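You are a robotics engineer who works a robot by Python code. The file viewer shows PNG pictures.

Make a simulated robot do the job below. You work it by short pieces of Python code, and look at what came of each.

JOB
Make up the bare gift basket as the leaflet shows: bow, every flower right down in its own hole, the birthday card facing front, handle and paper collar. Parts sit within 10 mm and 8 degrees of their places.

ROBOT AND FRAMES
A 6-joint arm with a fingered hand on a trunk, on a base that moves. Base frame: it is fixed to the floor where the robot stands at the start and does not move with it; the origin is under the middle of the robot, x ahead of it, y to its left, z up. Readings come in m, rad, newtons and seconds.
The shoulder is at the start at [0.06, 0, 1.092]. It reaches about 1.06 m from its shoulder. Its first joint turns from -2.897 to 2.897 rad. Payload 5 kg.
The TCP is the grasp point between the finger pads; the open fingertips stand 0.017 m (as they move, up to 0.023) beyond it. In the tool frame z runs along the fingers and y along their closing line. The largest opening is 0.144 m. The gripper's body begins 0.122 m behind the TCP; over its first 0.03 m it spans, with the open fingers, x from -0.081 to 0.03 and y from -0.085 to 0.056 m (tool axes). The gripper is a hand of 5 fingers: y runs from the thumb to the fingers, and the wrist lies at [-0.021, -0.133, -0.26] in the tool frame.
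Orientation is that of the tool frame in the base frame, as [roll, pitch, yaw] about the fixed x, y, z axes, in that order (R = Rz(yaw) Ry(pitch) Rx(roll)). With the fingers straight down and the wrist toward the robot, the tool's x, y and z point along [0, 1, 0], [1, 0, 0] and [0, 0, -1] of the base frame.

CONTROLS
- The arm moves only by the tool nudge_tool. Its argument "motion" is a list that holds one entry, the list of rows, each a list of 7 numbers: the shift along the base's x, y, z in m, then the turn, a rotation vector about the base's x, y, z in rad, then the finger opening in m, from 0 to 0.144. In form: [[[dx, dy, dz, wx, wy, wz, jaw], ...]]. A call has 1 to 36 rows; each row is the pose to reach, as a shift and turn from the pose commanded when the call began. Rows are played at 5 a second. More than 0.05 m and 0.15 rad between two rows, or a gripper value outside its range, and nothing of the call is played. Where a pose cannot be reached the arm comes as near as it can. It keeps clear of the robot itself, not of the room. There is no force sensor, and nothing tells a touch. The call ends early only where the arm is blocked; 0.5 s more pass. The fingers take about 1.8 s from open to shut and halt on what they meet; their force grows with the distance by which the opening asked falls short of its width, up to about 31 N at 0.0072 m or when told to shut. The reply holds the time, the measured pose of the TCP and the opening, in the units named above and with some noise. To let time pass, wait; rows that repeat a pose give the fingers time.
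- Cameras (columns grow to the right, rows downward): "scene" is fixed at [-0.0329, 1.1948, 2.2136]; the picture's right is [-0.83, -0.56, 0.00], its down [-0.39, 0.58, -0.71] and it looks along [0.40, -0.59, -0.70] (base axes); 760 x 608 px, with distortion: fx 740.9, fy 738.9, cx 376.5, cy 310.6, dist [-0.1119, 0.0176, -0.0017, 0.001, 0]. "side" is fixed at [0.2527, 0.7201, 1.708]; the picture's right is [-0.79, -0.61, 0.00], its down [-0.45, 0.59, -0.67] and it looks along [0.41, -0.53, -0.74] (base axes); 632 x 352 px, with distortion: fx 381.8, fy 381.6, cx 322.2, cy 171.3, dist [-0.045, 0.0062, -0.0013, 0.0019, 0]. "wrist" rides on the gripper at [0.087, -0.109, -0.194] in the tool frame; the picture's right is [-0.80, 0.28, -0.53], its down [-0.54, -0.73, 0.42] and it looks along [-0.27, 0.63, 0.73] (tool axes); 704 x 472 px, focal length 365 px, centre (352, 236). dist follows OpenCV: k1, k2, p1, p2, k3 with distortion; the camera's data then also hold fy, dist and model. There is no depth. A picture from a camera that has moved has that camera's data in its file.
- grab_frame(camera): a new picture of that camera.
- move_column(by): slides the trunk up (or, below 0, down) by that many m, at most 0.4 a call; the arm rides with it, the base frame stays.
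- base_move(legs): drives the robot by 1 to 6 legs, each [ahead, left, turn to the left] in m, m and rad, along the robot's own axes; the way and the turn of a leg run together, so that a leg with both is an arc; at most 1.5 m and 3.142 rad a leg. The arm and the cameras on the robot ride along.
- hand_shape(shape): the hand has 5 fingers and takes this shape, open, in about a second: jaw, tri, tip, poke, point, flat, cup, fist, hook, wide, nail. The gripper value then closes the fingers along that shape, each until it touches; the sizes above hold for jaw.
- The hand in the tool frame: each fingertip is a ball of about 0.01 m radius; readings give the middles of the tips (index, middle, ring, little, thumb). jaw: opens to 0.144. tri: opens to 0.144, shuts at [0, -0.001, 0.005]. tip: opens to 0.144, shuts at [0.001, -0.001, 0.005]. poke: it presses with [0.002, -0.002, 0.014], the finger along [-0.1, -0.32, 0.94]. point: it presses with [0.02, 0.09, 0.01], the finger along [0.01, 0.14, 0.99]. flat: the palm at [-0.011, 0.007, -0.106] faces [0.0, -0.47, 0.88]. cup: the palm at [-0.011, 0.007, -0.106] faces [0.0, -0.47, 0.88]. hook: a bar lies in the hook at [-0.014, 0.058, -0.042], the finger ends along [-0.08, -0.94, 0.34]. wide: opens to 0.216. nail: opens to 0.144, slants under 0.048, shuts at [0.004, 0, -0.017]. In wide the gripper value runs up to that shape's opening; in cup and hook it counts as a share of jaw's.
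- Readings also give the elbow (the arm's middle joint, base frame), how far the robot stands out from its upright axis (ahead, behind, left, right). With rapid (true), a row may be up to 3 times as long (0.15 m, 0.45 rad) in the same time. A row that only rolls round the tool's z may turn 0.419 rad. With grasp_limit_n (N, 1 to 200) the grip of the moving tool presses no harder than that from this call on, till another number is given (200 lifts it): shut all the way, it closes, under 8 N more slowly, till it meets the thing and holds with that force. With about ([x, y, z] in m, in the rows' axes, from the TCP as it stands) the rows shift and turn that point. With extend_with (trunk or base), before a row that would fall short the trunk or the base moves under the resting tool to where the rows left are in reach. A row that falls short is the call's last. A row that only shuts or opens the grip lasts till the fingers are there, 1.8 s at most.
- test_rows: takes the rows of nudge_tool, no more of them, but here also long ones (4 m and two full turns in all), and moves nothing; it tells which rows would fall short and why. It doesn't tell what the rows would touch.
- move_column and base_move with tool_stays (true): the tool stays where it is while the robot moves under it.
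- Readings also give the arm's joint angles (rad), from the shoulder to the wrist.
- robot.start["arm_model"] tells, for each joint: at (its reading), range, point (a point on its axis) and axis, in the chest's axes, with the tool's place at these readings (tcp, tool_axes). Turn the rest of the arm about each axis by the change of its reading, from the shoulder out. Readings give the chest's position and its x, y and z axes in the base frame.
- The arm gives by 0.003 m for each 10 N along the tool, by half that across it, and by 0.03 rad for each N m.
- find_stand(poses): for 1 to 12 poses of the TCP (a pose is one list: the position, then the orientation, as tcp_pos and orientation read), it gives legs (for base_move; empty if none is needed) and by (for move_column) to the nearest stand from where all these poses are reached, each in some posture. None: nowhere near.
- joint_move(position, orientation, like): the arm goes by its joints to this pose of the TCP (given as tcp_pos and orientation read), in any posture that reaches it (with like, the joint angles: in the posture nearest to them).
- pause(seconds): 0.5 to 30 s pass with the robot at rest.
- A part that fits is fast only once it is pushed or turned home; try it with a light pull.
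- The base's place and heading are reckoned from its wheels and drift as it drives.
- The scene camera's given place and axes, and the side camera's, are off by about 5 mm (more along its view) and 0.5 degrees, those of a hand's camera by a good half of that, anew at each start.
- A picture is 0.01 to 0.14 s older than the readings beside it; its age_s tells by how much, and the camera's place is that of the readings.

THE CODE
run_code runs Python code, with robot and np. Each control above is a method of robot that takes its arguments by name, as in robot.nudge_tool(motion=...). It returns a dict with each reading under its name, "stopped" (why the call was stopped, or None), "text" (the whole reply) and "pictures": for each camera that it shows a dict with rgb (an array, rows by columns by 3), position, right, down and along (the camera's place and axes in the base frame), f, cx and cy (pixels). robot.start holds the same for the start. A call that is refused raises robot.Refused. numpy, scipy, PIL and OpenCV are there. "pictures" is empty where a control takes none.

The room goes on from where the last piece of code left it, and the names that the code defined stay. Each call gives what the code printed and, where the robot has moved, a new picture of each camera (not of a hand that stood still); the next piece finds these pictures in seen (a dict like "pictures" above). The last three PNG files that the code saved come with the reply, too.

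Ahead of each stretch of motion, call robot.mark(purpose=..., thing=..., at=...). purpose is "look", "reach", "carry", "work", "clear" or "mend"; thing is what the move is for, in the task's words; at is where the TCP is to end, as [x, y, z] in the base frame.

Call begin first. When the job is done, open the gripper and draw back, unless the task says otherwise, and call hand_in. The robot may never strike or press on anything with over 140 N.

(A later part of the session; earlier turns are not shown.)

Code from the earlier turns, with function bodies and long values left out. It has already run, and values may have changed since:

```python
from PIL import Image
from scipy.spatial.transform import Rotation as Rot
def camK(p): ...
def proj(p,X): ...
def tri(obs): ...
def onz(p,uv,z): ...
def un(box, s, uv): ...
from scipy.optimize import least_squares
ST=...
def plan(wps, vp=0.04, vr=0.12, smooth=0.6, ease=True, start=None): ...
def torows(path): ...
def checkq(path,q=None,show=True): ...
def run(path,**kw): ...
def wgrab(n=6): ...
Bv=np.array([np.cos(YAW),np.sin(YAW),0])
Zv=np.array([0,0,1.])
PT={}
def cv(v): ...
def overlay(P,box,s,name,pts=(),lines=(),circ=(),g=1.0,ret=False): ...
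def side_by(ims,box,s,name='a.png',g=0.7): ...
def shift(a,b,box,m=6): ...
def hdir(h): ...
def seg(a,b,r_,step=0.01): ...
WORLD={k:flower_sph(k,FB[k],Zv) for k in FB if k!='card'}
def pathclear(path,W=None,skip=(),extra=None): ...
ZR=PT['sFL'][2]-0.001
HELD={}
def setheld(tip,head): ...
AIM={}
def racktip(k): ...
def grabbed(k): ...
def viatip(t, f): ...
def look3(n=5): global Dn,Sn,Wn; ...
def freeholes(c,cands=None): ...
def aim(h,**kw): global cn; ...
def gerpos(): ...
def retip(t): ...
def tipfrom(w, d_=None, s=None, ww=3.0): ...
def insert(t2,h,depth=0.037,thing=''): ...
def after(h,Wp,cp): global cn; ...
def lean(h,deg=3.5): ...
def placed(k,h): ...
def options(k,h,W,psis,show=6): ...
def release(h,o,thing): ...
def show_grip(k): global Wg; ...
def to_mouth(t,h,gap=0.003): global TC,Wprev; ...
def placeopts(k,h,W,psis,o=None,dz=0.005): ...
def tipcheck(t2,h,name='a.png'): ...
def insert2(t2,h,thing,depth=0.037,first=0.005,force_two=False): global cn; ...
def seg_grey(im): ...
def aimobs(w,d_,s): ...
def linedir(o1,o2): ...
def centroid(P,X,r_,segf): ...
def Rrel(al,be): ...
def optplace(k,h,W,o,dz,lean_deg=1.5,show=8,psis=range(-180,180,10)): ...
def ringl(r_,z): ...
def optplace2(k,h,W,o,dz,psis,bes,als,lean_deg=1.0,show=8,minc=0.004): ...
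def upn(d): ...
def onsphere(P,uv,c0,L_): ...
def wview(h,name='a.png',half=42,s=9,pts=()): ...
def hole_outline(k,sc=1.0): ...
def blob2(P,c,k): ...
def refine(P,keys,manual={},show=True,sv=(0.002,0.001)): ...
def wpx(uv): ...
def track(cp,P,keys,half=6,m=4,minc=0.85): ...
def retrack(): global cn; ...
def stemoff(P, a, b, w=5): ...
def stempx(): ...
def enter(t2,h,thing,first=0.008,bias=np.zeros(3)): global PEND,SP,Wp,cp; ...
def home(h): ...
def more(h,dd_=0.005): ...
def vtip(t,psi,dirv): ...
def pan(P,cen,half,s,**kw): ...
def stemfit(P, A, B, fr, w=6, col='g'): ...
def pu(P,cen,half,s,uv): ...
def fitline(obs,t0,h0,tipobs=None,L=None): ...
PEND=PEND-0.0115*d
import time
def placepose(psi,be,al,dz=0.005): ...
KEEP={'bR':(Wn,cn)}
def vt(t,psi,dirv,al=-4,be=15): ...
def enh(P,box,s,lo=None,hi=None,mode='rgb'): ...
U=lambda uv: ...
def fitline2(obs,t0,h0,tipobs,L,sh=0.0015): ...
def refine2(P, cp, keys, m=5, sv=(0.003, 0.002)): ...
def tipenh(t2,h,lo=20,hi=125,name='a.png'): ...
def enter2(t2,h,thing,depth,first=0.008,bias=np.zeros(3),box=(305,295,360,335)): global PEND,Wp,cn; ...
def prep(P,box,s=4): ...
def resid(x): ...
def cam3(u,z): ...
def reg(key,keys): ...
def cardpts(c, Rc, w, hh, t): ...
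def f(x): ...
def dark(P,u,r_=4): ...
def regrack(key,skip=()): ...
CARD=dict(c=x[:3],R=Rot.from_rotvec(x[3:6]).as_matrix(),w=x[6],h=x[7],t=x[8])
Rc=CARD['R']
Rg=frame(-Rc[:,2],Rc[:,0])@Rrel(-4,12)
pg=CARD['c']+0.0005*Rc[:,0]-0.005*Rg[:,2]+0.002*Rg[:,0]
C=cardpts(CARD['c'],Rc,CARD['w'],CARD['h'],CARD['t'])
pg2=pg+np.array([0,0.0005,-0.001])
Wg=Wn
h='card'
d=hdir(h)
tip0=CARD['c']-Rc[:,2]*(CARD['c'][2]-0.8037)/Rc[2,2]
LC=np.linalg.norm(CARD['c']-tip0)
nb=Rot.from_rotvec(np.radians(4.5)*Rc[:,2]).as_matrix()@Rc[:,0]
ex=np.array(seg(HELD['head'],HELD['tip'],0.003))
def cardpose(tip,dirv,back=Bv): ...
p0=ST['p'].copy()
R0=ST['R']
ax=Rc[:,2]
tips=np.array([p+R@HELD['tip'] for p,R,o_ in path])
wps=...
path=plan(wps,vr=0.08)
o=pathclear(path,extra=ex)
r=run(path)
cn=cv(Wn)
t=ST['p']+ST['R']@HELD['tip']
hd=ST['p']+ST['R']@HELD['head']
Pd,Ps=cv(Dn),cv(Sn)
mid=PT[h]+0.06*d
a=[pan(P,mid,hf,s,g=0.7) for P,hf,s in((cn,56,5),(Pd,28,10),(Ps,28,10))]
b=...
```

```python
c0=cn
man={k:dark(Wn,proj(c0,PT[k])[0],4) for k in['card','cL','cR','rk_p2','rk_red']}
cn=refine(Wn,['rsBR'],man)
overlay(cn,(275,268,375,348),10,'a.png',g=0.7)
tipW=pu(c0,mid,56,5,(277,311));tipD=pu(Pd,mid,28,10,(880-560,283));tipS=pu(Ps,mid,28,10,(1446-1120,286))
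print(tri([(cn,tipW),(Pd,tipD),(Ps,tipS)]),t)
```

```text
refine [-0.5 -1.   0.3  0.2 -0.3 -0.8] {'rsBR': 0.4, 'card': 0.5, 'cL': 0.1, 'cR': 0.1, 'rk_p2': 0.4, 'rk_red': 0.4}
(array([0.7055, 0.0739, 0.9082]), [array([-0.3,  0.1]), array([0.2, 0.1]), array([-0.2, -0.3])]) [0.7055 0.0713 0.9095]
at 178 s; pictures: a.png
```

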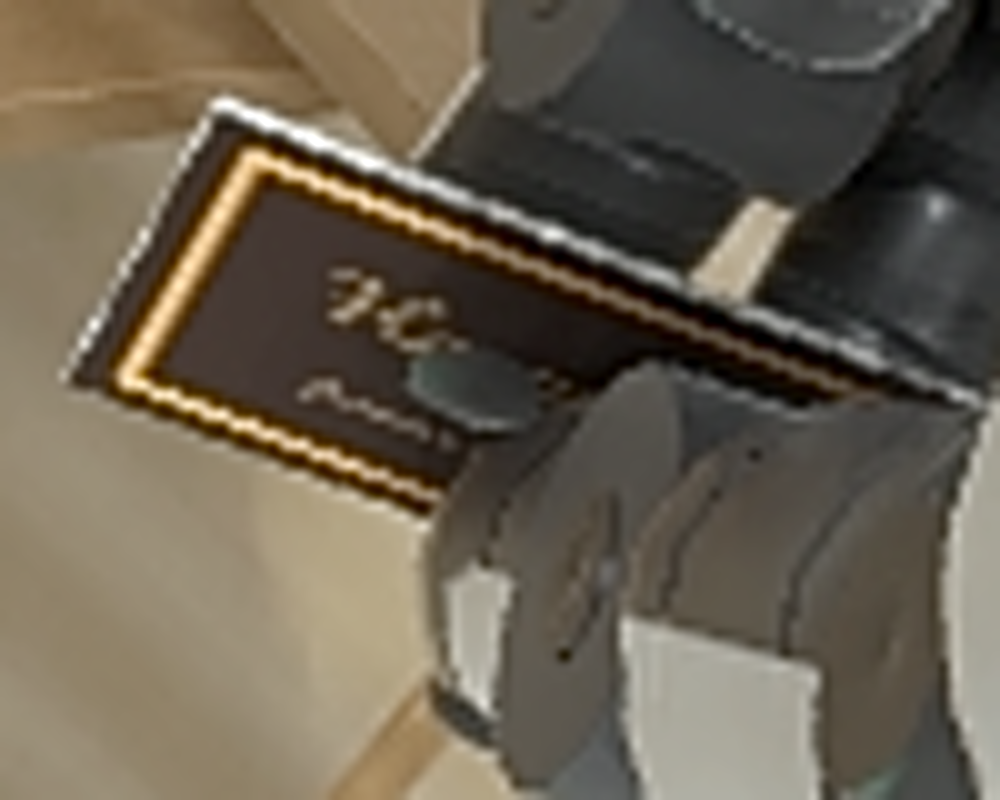

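```python
U=lambda uv:np.array(un((275,268,375,348),10,uv))
def cardfit(cn,tipobs,U,TL,BL,top,bot,stk,x0):
    def f(x):
        Rc_=Rot.from_rotvec(x[3:6]).as_matrix();C=cardpts(x[:3],Rc_,CARD['w'],CARD['h'],CARD['t']);tip=x[:3]-x[6]*Rc_[:,2];r=[]
        r+=list((proj(cn,C['TL'])[0]-U(TL))/0.5)+list((proj(cn,C['BL'])[0]-U(BL))/0.5)
        for A,B,us in((C['TL'],C['TR'],top),(C['BL'],C['BR'],bot),(x[:3],tip,stk)):
            a,b=proj(cn,A)[0],proj(cn,B)[0];e=(b-a)/np.linalg.norm(b-a);r+=[(U(u)-a)@[-e[1],e[0]]/0.4 for u in us]
        for P,u,sg in tipobs:r+=list((proj(P,tip)[0]-u)/sg)
        r+=list((x[:3]-x0[:3])/0.002)+[(x[6]-LC+0.001)/0.002];return np.array(r)
    rr=least_squares(f,x0,x_scale=0.001,loss='soft_l1');print(np.round(rr.fun,1),np.round(np.sqrt(np.diag(np.linalg.inv(rr.jac.T@rr.jac))),4));return rr.x
a_=ST['R']@HELD['ax'];b_=ST['R']@HELD['back'];b_-=a_*(a_@b_);b_/=np.linalg.norm(b_)
x=cardfit(cn,[(cn,tipW,0.3),(Pd,tipD,0.4),(Ps,tipS,0.4)],U,(222,112),(74,383),[(550,248),(960,407)],[(430,517)],[(375,755)],np.r_[ST['pm']+ST['Rm']@HELD['head'],Rot.from_matrix(np.c_[b_,np.cross(a_,b_),a_]).as_rotvec(),LC])
Rn=Rot.from_rotvec(x[3:6]).as_matrix();t1=x[:3]-x[6]*Rn[:,2];print(x[:3],t1,x[6],'axis',Rn[:,2],d,'back',Rn[:,0],'yaw err deg',np.degrees(np.arcsin(Rn[:,0]@np.cross(d,Bv))))
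K,dd,R,c=camK(cn);TC=R@(t1-c);Wprev=Wn;setheld(t1,x[:3]);HELD['back']=ST['R'].T@Rn[:,0]
pa,Ra=cardpose(PT[h]+0.004*d,d);path=plan([(pa+0.02*d+[0,-0.001,0.001],Ra,None,0.012),(pa,Ra,None,0.008)],smooth=0.35);print(len(path),np.degrees(Rot.from_matrix(Ra@ST['R'].T).as_rotvec()))
```

```text
[-0.4  0.3 -0.2 -0.2  0.8 -0.1 -0.2  4.9 -0.5 -0.3  0.7  0.  -0.3 -0.9  2.   0.6 -1.4 -0.1] [0.0012 0.0017 0.0016 0.0019 0.0055 0.0076 0.0018]
[0.7258 0.2321 1.0911] [0.7061 0.0726 0.9072] 0.24429814464299077 axis [0.0809 0.653  0.753 ] [0.072  0.6533 0.7536] back [ 0.9958 -0.0851 -0.0331] yaw err deg -0.017804339810104496
in hand: tip [-0.0509 -0.0173  0.2449] head [0.     0.0019 0.0068] len 0.2443
5 [ 0.0089 -0.3759  0.3485]
at 178 s; pictures: none, as the robot has not moved
```

```python
robot.mark(purpose='carry',thing='birthday card',at=list(map(float,pa)))
r=run(path);cp=cn;look3(8);TRK=['cL','cR','rk_p2','rk_red','rsBR','pL','ger']
cn=refine2(Wn,cp,TRK);K,dd,R,c=camK(cn);t2=c+R.T@TC;off=t2-PT[h];print('height',off@d,'lat',(off-d*(off@d))*1000,shift(Wprev,Wn,(290,288,320,310)))
tipenh(t2,h,5,170)
```

```text
t 179.2 stop None tcp [0.7183 0.2159 1.0703] err mm [-0.3 -0.3  1.5] rot deg [-0.11 -0.    0.15] open 0.0001 q [-0.58  0.5   0.    1.07 -1.29  1.53  0.18]
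refine [-0.5 -0.6 -0.  -1.2 -0.5 -1.2] {'cL': 0.9, 'cR': 0.2, 'rk_p2': 0.1, 'rk_red': 0.1, 'rsBR': 0.2, 'pL': 0.0, 'ger': 0.1}
height 0.005320111857925149 lat [ 2.2037 -1.7501  1.3067] (array([0., 0.]), 0.99)
at 179 s; pictures: scene, wrist, side, a.png
```

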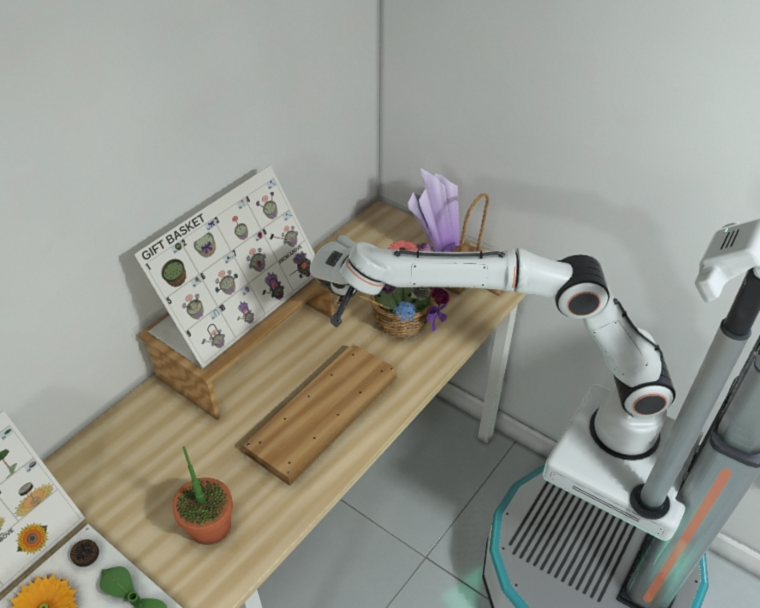

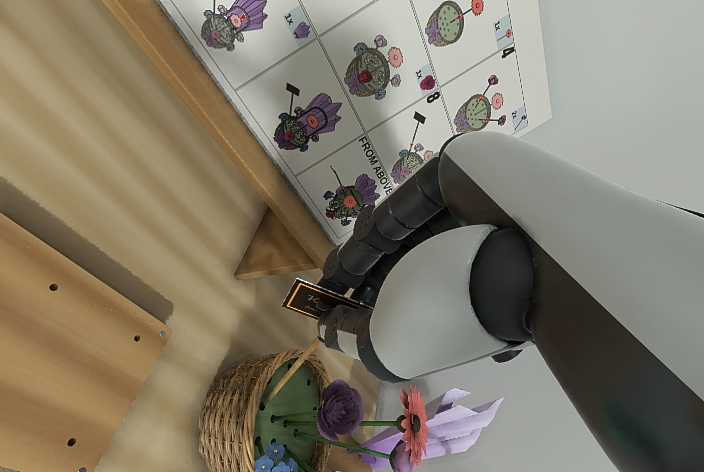

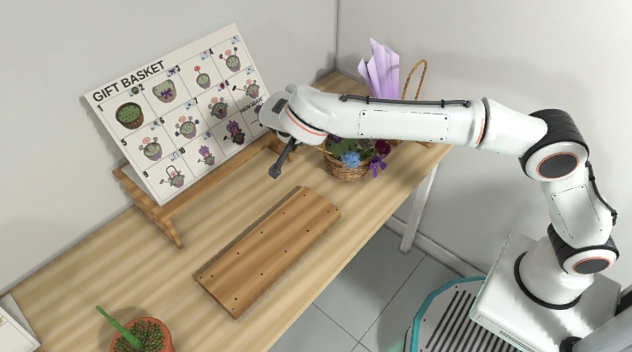

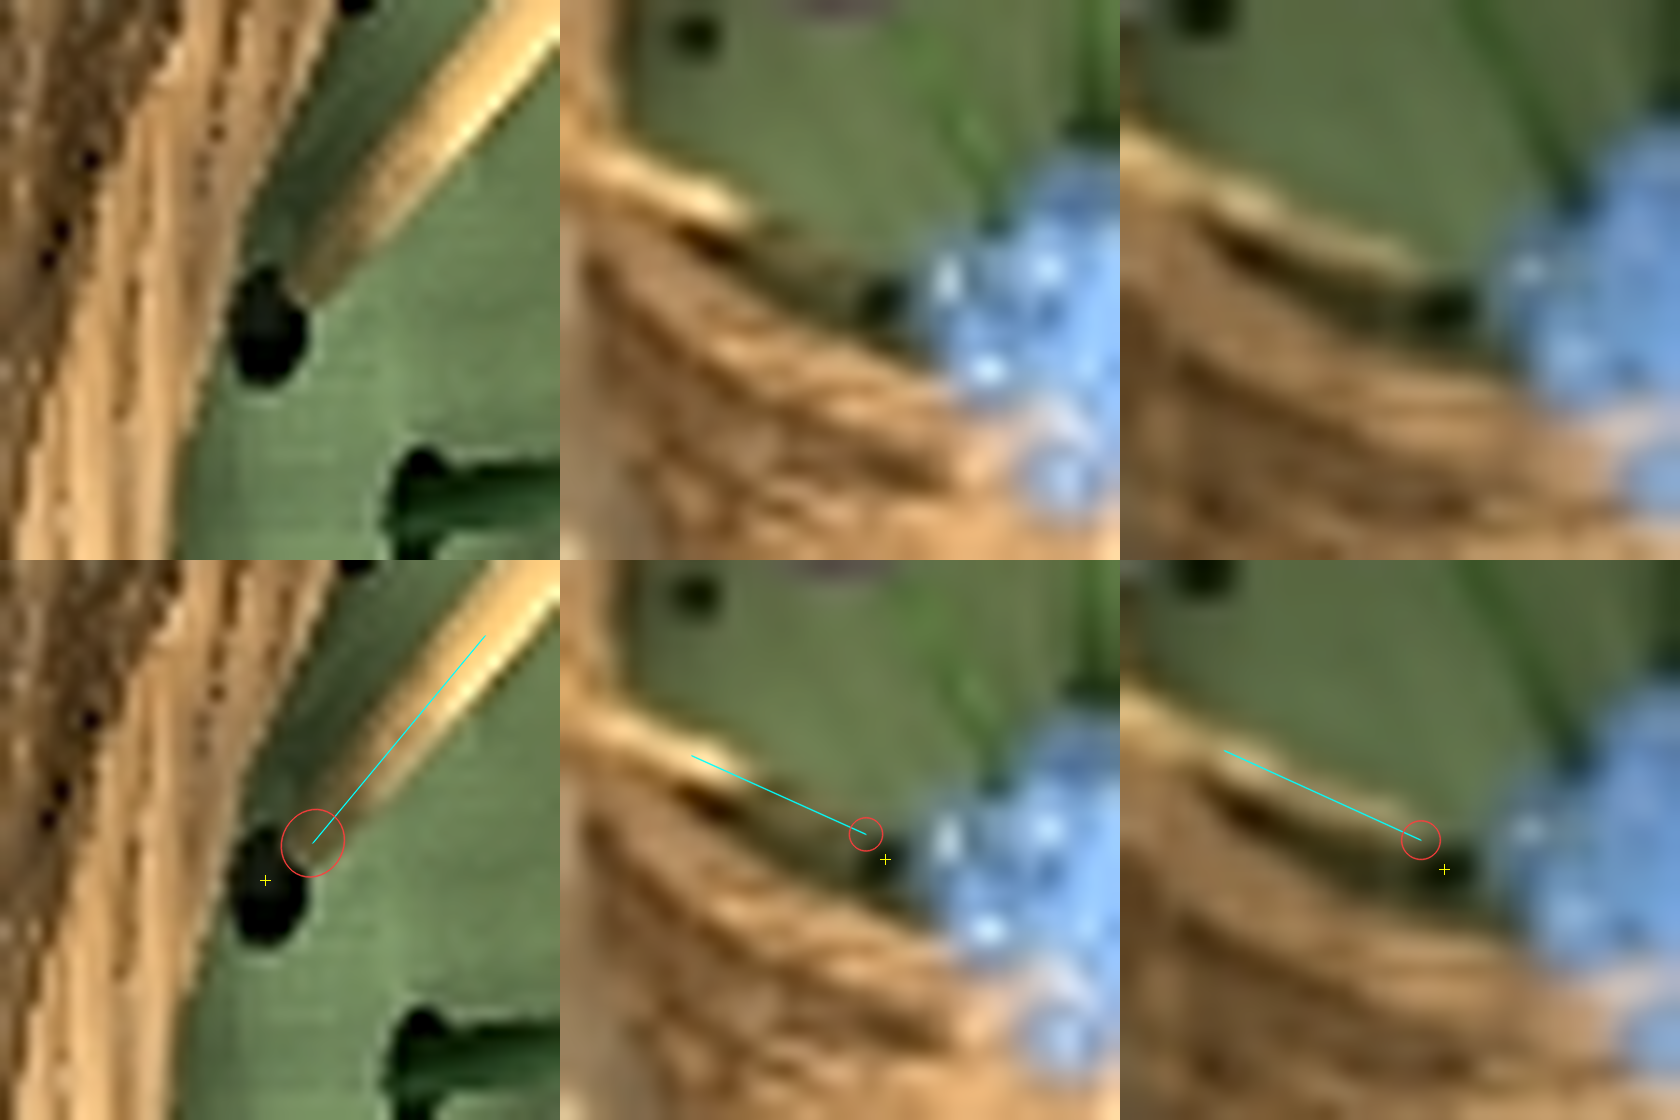

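```python
hb=np.array(un(AIM['W'][0],14,(269,326)));bias=onz(cn,hb,PT[h][2])-PT[h];print(bias*1000)
TRK=['cR','rk_p2','rk_red','rsBR','pL','ger']
ok,t3=enter2(t2,h,'birthday card',0.049,first=0.007,bias=bias*0.8,box=(290,288,320,310));print(ok);tipenh(t3,h,5,170)
```

```text
[-0.2706 -0.6819  0.    ]
lateral mm [-2.4  1.4 -1. ] height 0.0057
t 180.9 stop None tcp [0.7149 0.2089 1.0593] err mm [-0.4 -0.4  1.1] rot deg [-0.12 -0.05  0.06] open 0.0001 q [-0.57  0.47  0.    1.14 -1.28  1.5   0.23]
refine [-0.5 -0.4 -0.1 -0.1 -0.6 -0.5] {'cR': 0.0, 'rk_p2': 0.0, 'rk_red': 0.1, 'rsBR': 0.2, 'pL': 0.2, 'ger': 0.0}
depth 0.0078 offset [-0.4  0.4 -0.3] shift (array([-0.125,  0.   ]), 0.97)
True
at 181 s; pictures: scene, wrist, side, a.png
```

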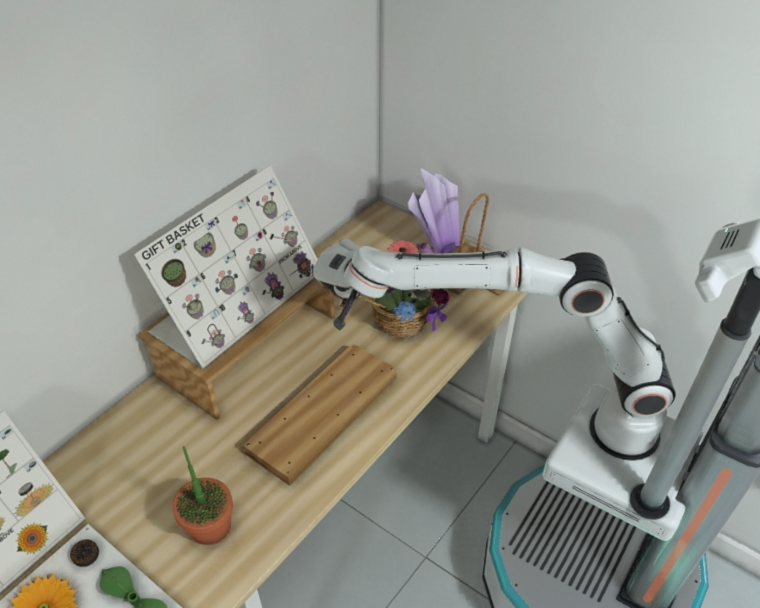

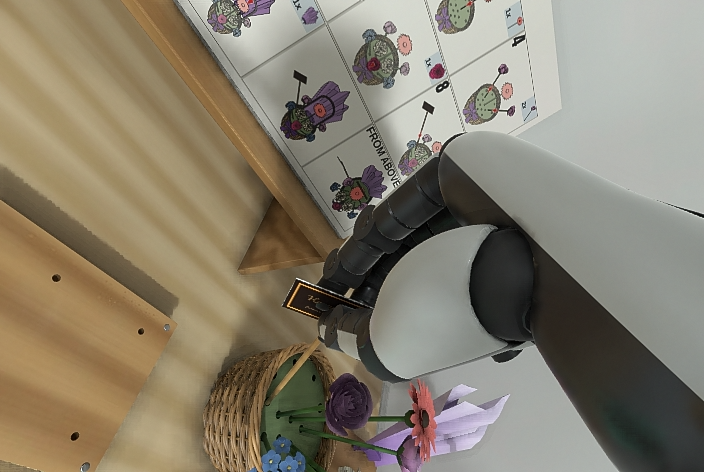

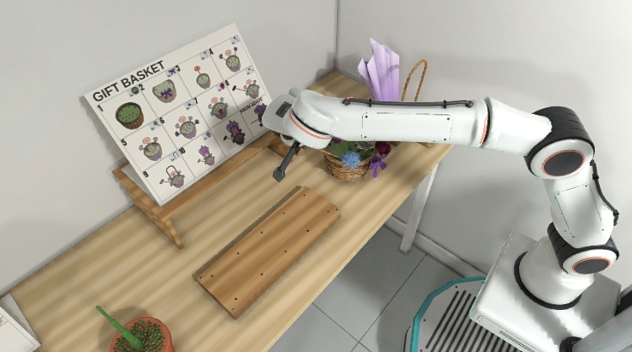

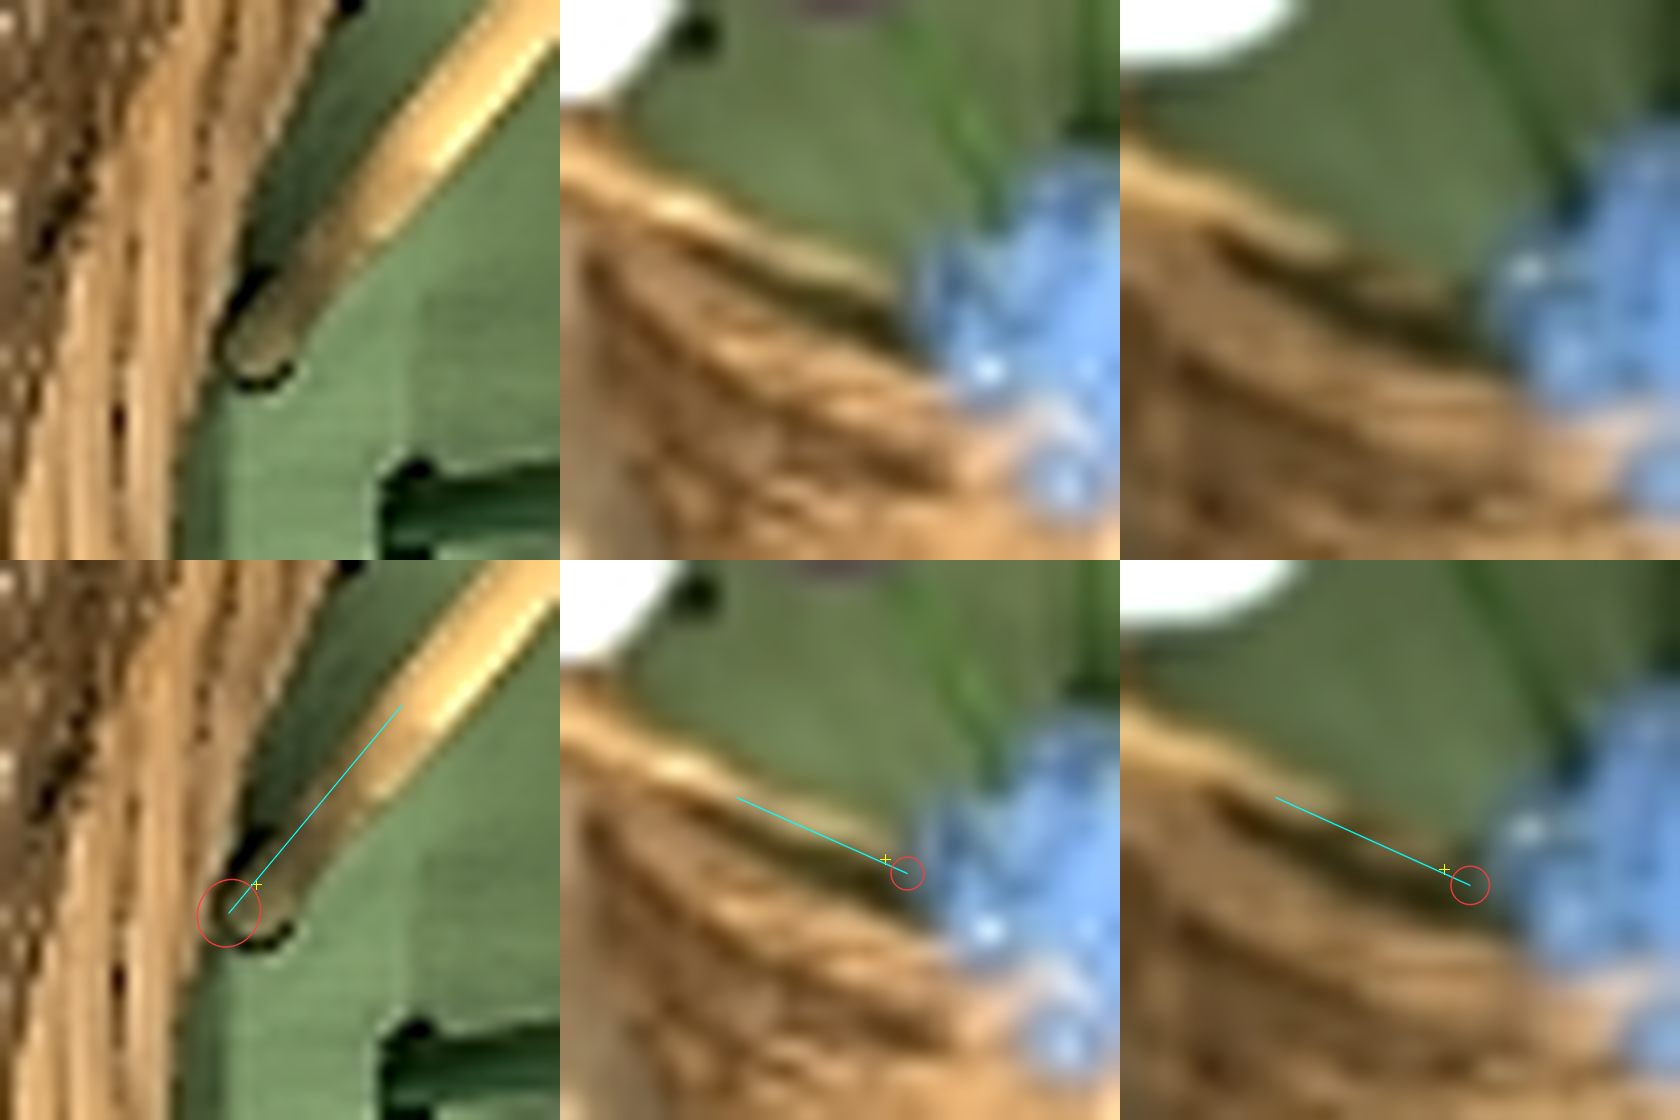

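```python
Wq=Wn;p_before=ST['pm'].copy();axr=np.cross(d,Zv);axr/=np.linalg.norm(axr);Rr=Rot.from_rotvec(axr*np.radians(1.0)).as_matrix()
pe=PT[h]+Rr@(PEND-PT[h]);Re=Rr@ST['R']
r=run(plan([(pe,Re,None,0.008)],smooth=0.4));cp=cn;look3(6)
cn=refine2(Wn,cp,TRK,m=5);K,dd,R,c=camK(cn);t4=c+R.T@TC;off=t4-PT[h];n_=np.cross(axr,d)
print('nominal depth',-off@d,'lat',(off-d*(off@d))*1000,'lag',(ST['pm']-ST['p'])@d*1000,(ST['pm']-ST['p'])@n_*1000,'plate shift',shift(Wq,Wn,(290,288,320,310)),r['fingertips'])
side_by([Wq,Wn],(245,265,385,425),5)
```

```text
t 182.6 stop None tcp [0.7115 0.18   1.0318] err mm [-0.4  0.8  3. ] rot deg [-0.03 -0.04  0.09] open 0.0001 q [-0.53  0.4   0.    1.3  -1.24  1.36  0.33]
refine [ 1.7  0.2 -1.1 -0.1 -0.8 -0.6] {'cR': 0.1, 'rk_p2': 0.1, 'rk_red': 0.1, 'pL': 0.1, 'ger': 0.0}
nominal depth 0.04825030232994957 lat [-0.0865  1.1784 -1.0132] lag 2.717229091397995 1.4444143474243762 plate shift (array([-0.375,  0.125]), 0.94) [[0.0126, 0.0067, 0.0046], [-0.0118, 0.0094, 0.0043], [-0.0362, -0.006, -0.0927], [-0.0517, -0.0079, -0.0999], [-0.0003, -0.0088, 0.0046]]
at 183 s; pictures: scene, wrist, side, a.png
```

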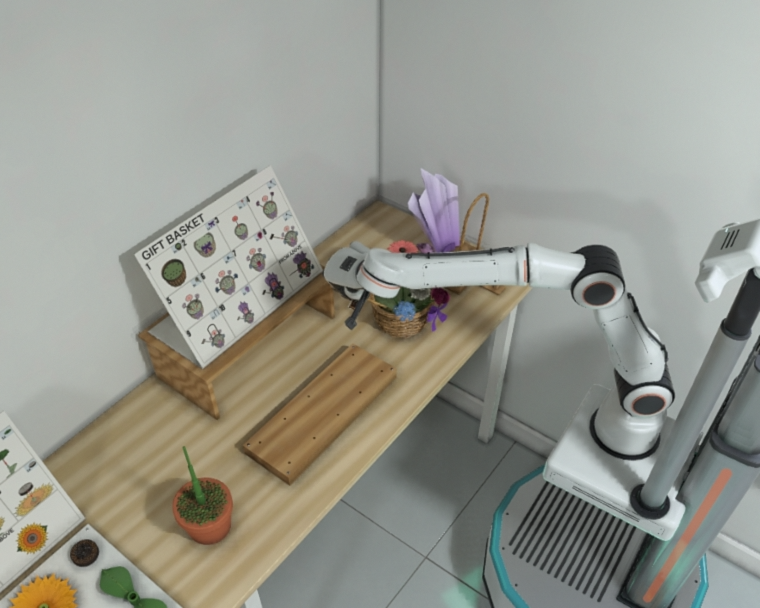

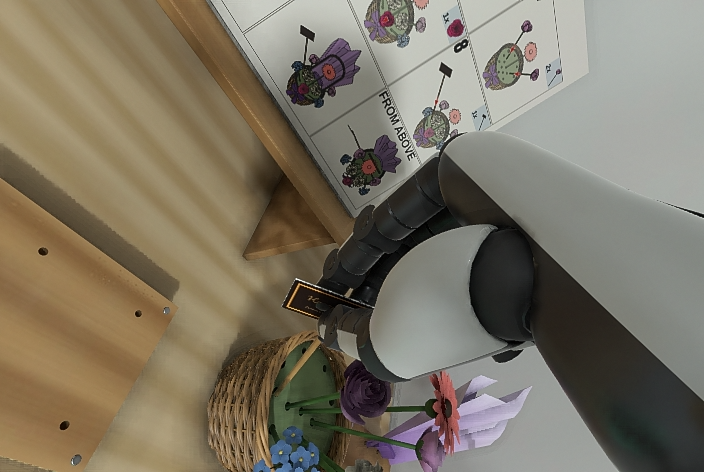

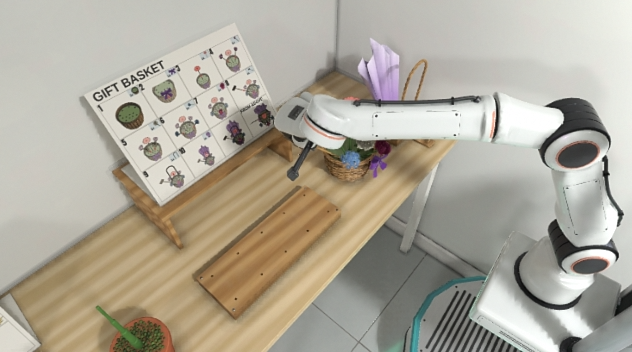

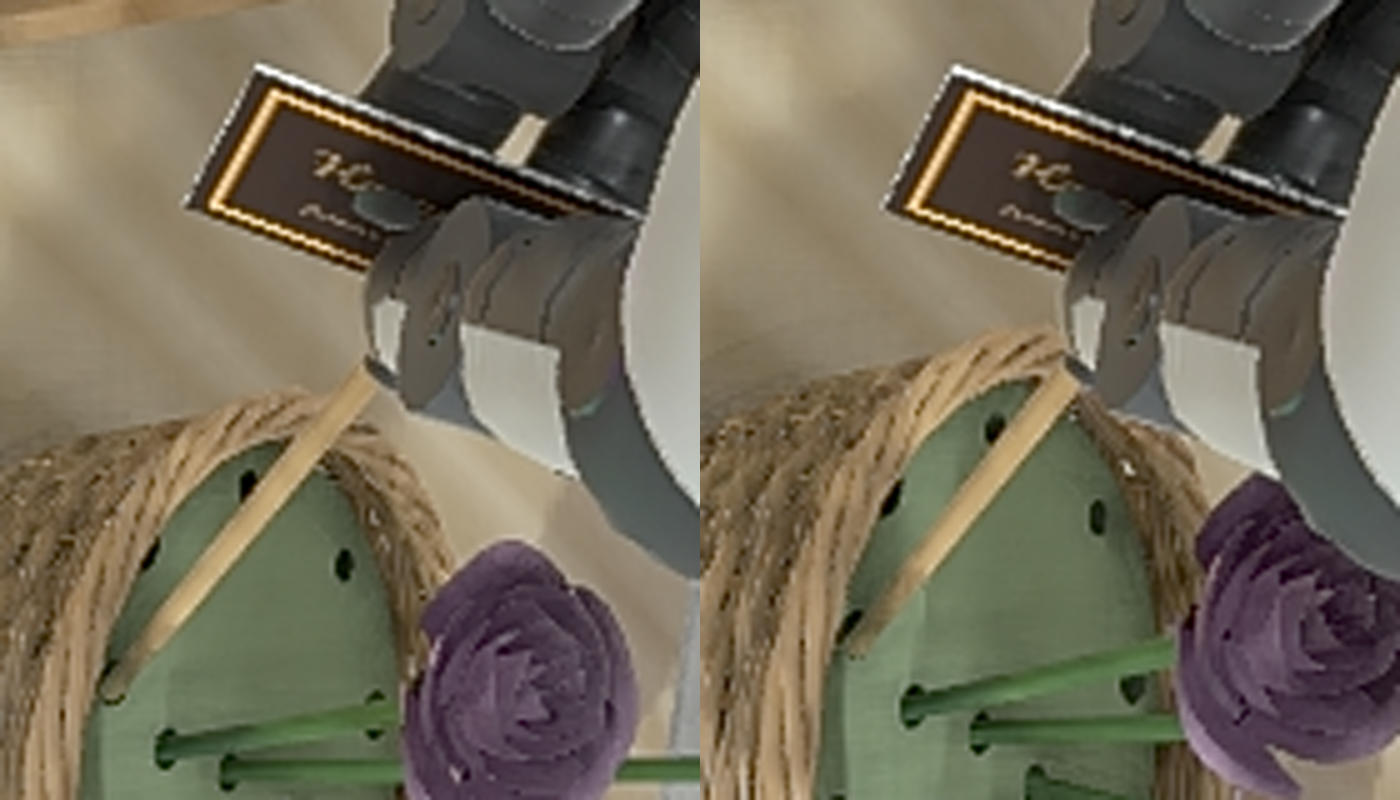

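```python
Wq=Wn;r=release('card',0.024,'birthday card');HELD_card=dict(HELD);HELD.clear();cp=cn;look3(8);cn=refine2(Wn,cp,TRK,m=5)
side_by([Wq,Wn],(245,265,385,425),5);overlay(cn,(265,268,385,358),10,'b.png',g=0.7)
```

```text
t 184.3 stop None tcp [0.7113 0.1787 1.0296] err mm [-0.6 -0.5  0.8] rot deg [0.16 0.04 0.09] open 0.0235 q [-0.52  0.4   0.    1.31 -1.24  1.36  0.33]
refine [-0.1 -1.  -1.5  0.1 -0.8  0.3] {'rk_p2': 0.1, 'rk_red': 0.1, 'rsBR': 0.1, 'pL': 0.0, 'ger': 0.0}
at 184 s; pictures: scene, wrist, side, a.png, b.png
```

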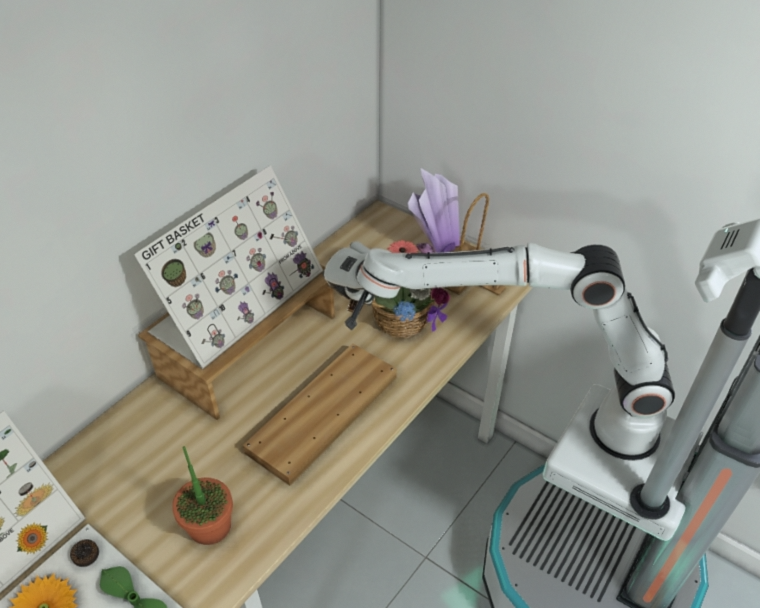

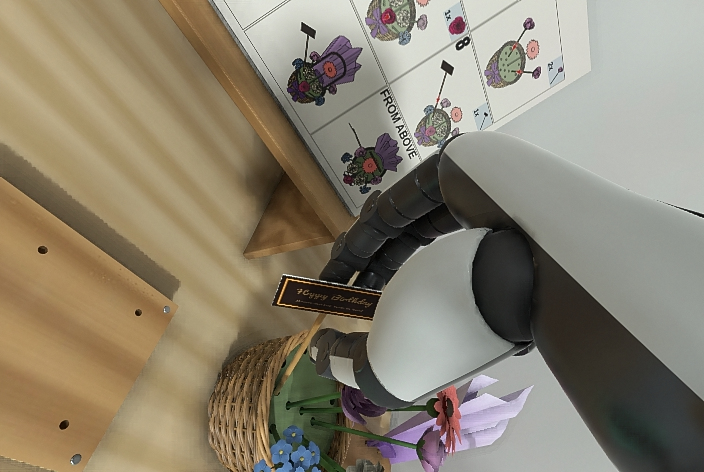

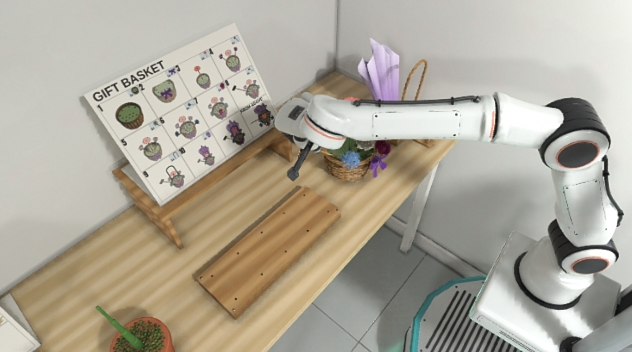

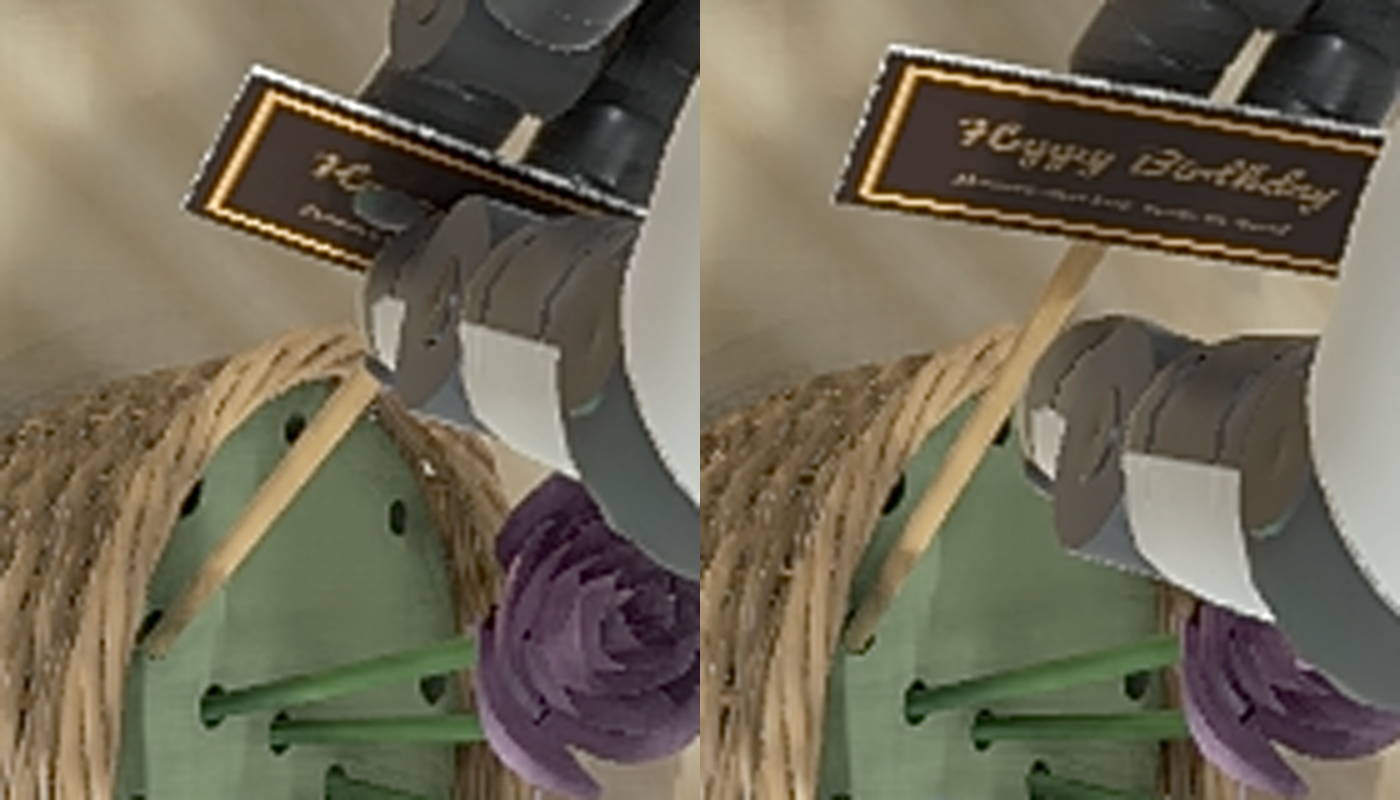

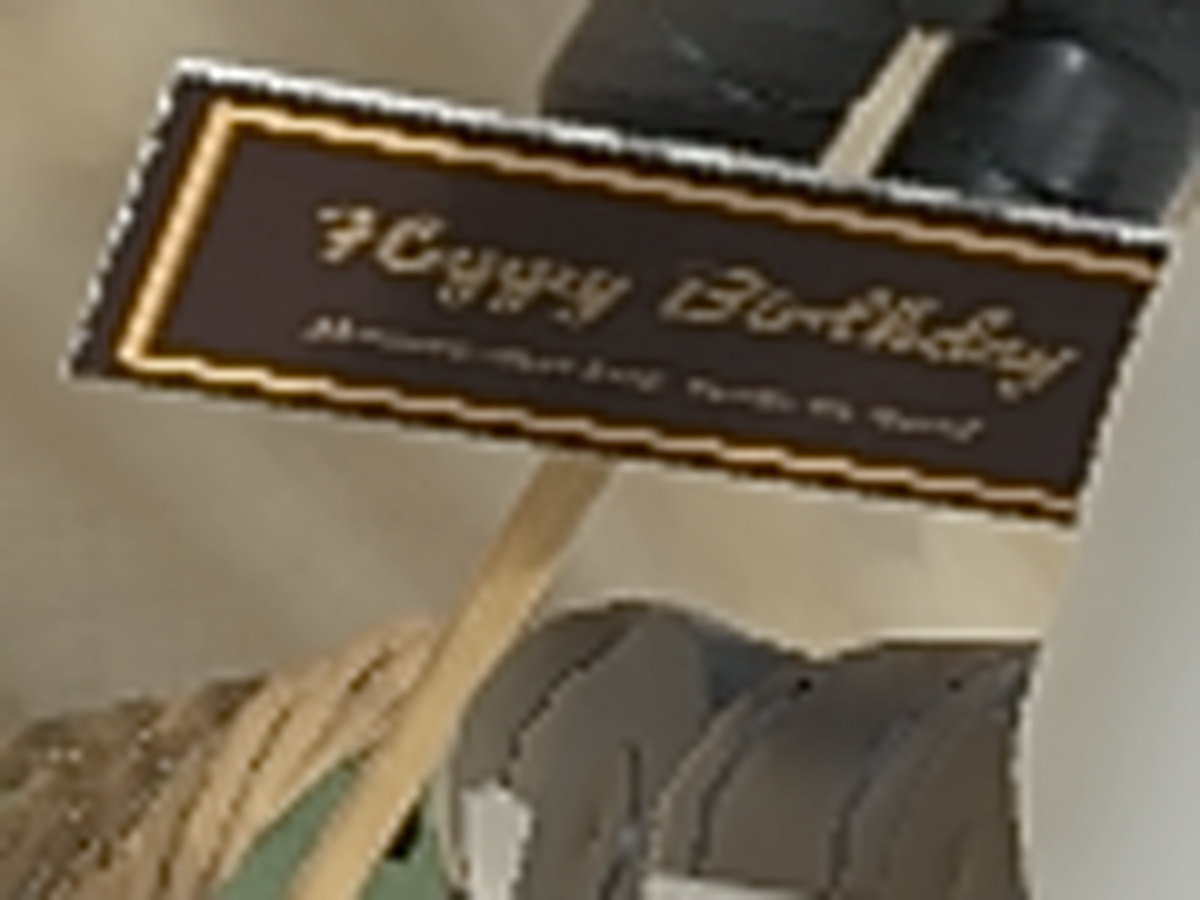

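```python
U=lambda uv:np.array(un((265,268,385,358),10,uv))
def cardfit2(cn,U,corners,top,bot,stk,x0,sdep=0.002,extra=()):
    def f(x):
        Rc_=Rot.from_rotvec(x[3:6]).as_matrix();C=cardpts(x[:3],Rc_,CARD['w'],CARD['h'],x[6]);tip=x[:3]-0.2445*Rc_[:,2];r=[]
        for n,u in corners.items():r+=list((proj(cn,C[n])[0]-U(u))/0.5)
        for A,B,us in((C['TL'],C['TR'],top),(C['BL'],C['BR'],bot),(x[:3],tip,stk)):
            a,b=proj(cn,A)[0],proj(cn,B)[0];e=(b-a)/np.linalg.norm(b-a);r+=[(U(u)-a)@[-e[1],e[0]]/0.4 for u in us]
        for P,n,u,sg in extra:r+=list((proj(P,C[n])[0]-u)/sg)
        v=PT['card']-tip;dep=v@Rc_[:,2];r+=list((v-dep*Rc_[:,2])/0.0015)+[(dep-0.0468)/sdep,(x[6]-0.002)/0.001];return np.array(r)
    rr=least_squares(f,x0,x_scale=0.001,loss='soft_l1');print(np.round(rr.fun,1),np.round(np.sqrt(np.diag(np.linalg.inv(rr.jac.T@rr.jac))),4));x=rr.x
    Rn=Rot.from_rotvec(x[3:6]).as_matrix();a=Rn[:,2]
    print('centre',x[:3],'t',x[6],'axis',a,'tilt %.1f'%np.degrees(np.arccos(a[2])),'back lean %.1f'%np.degrees(np.arcsin(a@Bv)),'twist %.1f'%np.degrees(np.arcsin(Rn[:,0]@np.cross(a,Bv))),'depth',(PT['card']-x[:3])@a+0.2445)
    return x,Rn
x0=np.r_[PT['card']+0.198*d,Rot.from_matrix(np.c_[Bv,np.cross(d,Bv),d]).as_rotvec(),0.002]
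xc,Rn=cardfit2(cn,U,dict(TL=(183,80),BL=(76,374)),[(650,157),(1150,250)],[(540,452),(1060,522)],[(572,470),(335,880)],x0)
Rm,pm=ST['Rm'],ST['pm'];ft=np.array(ST['last']['fingertips']);print(ft)
for n,i in(('index',0),('middle',1),('thumb',4)):print(n,np.round(Rn.T@(pm+Rm@ft[i]-xc[:3])*1000,1))
print('hole axis tilt',np.degrees(np.arccos(d[2])),np.degrees(np.arcsin(d@Bv)))
```

```text
[ 0.  -0.3 -0.5  0.3 -0.7  0.7  1.4 -0.7  1.  -0.6  0.1  0.6 -0.6  0.5  0.7] [0.0013 0.0016 0.0016 0.005  0.0092 0.0068 0.001 ]
centre [0.7212 0.1825 1.0204] t 0.002683727154347035 axis [0.0942 0.676  0.7308] tilt 43.0 back lean 3.2 twist 12.1 depth 0.04789039452254726
[[ 0.0114  0.0222  0.0058]
 [-0.0118  0.0216  0.0057]
 [-0.0355 -0.0099 -0.0794]
 [-0.052  -0.011  -0.0896]
 [ 0.0001 -0.0234  0.0037]]
index [13.4 -1.6  2.7]
middle [  6.9 -23.   -3.3]
thumb [-33.3   0.5  -2.6]
hole axis tilt 41.09258488044613 2.0215593145311597
at 184 s; pictures: none, as the robot has not moved
```

```python
robot.mark(purpose='mend',thing='birthday card',at=list(map(float,ST['p']+0.006*Bv)))
path=plan([(ST['p']+0.006*Bv,ST['R'],0.048,0.002)],smooth=0.3);r=run(path+[path[-1]]);cp=cn;look3(8);cn=refine2(Wn,cp,TRK,m=5)
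overlay(cn,(265,258,385,358),10,'b.png',g=0.7);W_a=Wn;time.sleep(0.1)
```

```text
t 185.6 stop None tcp [0.7183 0.1775 1.0293] err mm [ 0.4 -1.4  0.5] rot deg [ 0.03 -0.04  0.15] open 0.0466 q [-0.52  0.42  0.    1.28 -1.23  1.36  0.32]
refine [-1.1  1.2 -0.3 -0.6 -0.3 -0.4] {'rk_p2': 0.1, 'rk_red': 0.1, 'pL': 0.1, 'ger': 0.2}
at 186 s; pictures: scene, wrist, side, b.png
```

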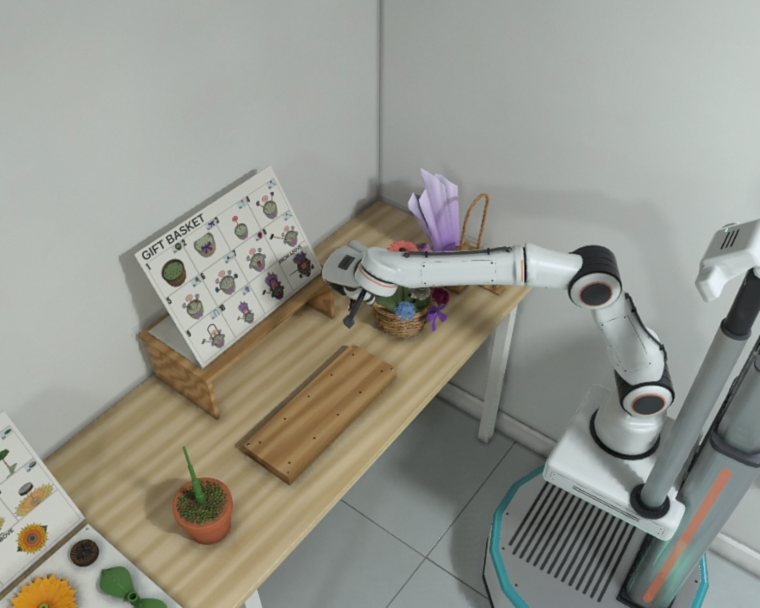

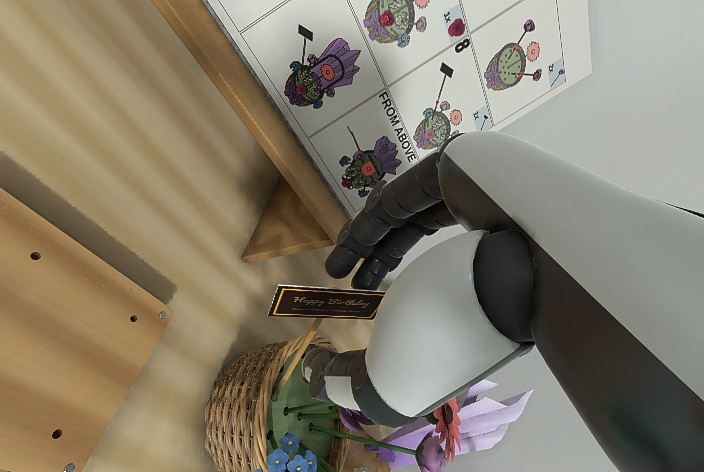

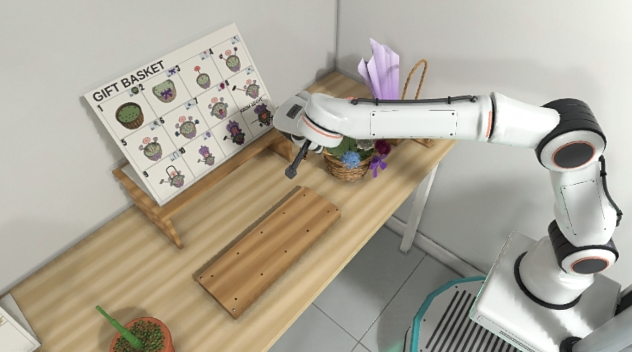

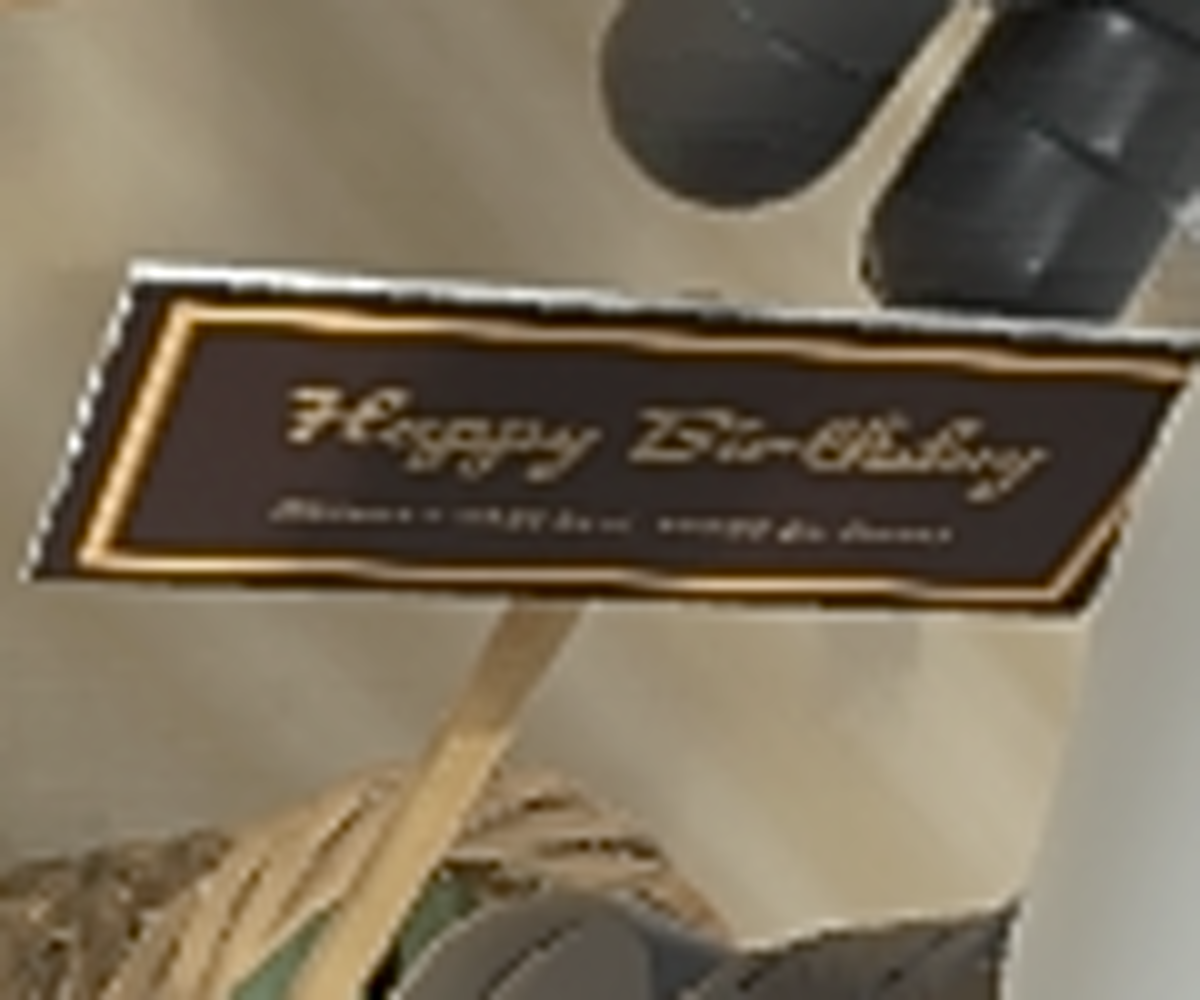

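```python
U=lambda uv:np.array(un((265,258,385,358),10,uv))
xc,Rn=cardfit2(cn,U,dict(TL=(140,283),BL=(33,580),BR=(1082,615)),[(650,316),(1150,348)],[(540,598)],[(548,610),(345,980)],xc)
Rm,pm=ST['Rm'],ST['pm'];ft=np.array(ST['last']['fingertips'])
for n,i in(('index',0),('middle',1),('thumb',4)):print(n,np.round(Rn.T@(pm+Rm@ft[i]-xc[:3])*1000,1))
W_b=wgrab(8);print('creep',shift(W_a,W_b,(272,282,330,320)))
# rectify the leaflet's last panels from the best views
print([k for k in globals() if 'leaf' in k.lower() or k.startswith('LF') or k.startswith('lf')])
overlay(KEEP['bR'][1],(0,110,130,215),8,'a.png',g=1.0)
overlay(cn,(275,10,425,205),6,'b.png',g=0.7)
```

```text
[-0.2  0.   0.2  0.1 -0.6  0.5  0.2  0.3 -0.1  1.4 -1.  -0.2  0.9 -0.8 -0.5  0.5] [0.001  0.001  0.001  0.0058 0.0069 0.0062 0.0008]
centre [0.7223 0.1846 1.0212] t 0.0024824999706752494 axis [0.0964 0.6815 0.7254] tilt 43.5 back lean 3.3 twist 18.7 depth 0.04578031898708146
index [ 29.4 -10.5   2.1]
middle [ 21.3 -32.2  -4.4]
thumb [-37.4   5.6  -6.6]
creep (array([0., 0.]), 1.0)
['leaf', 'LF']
at 186 s; pictures: a.png, b.png
```

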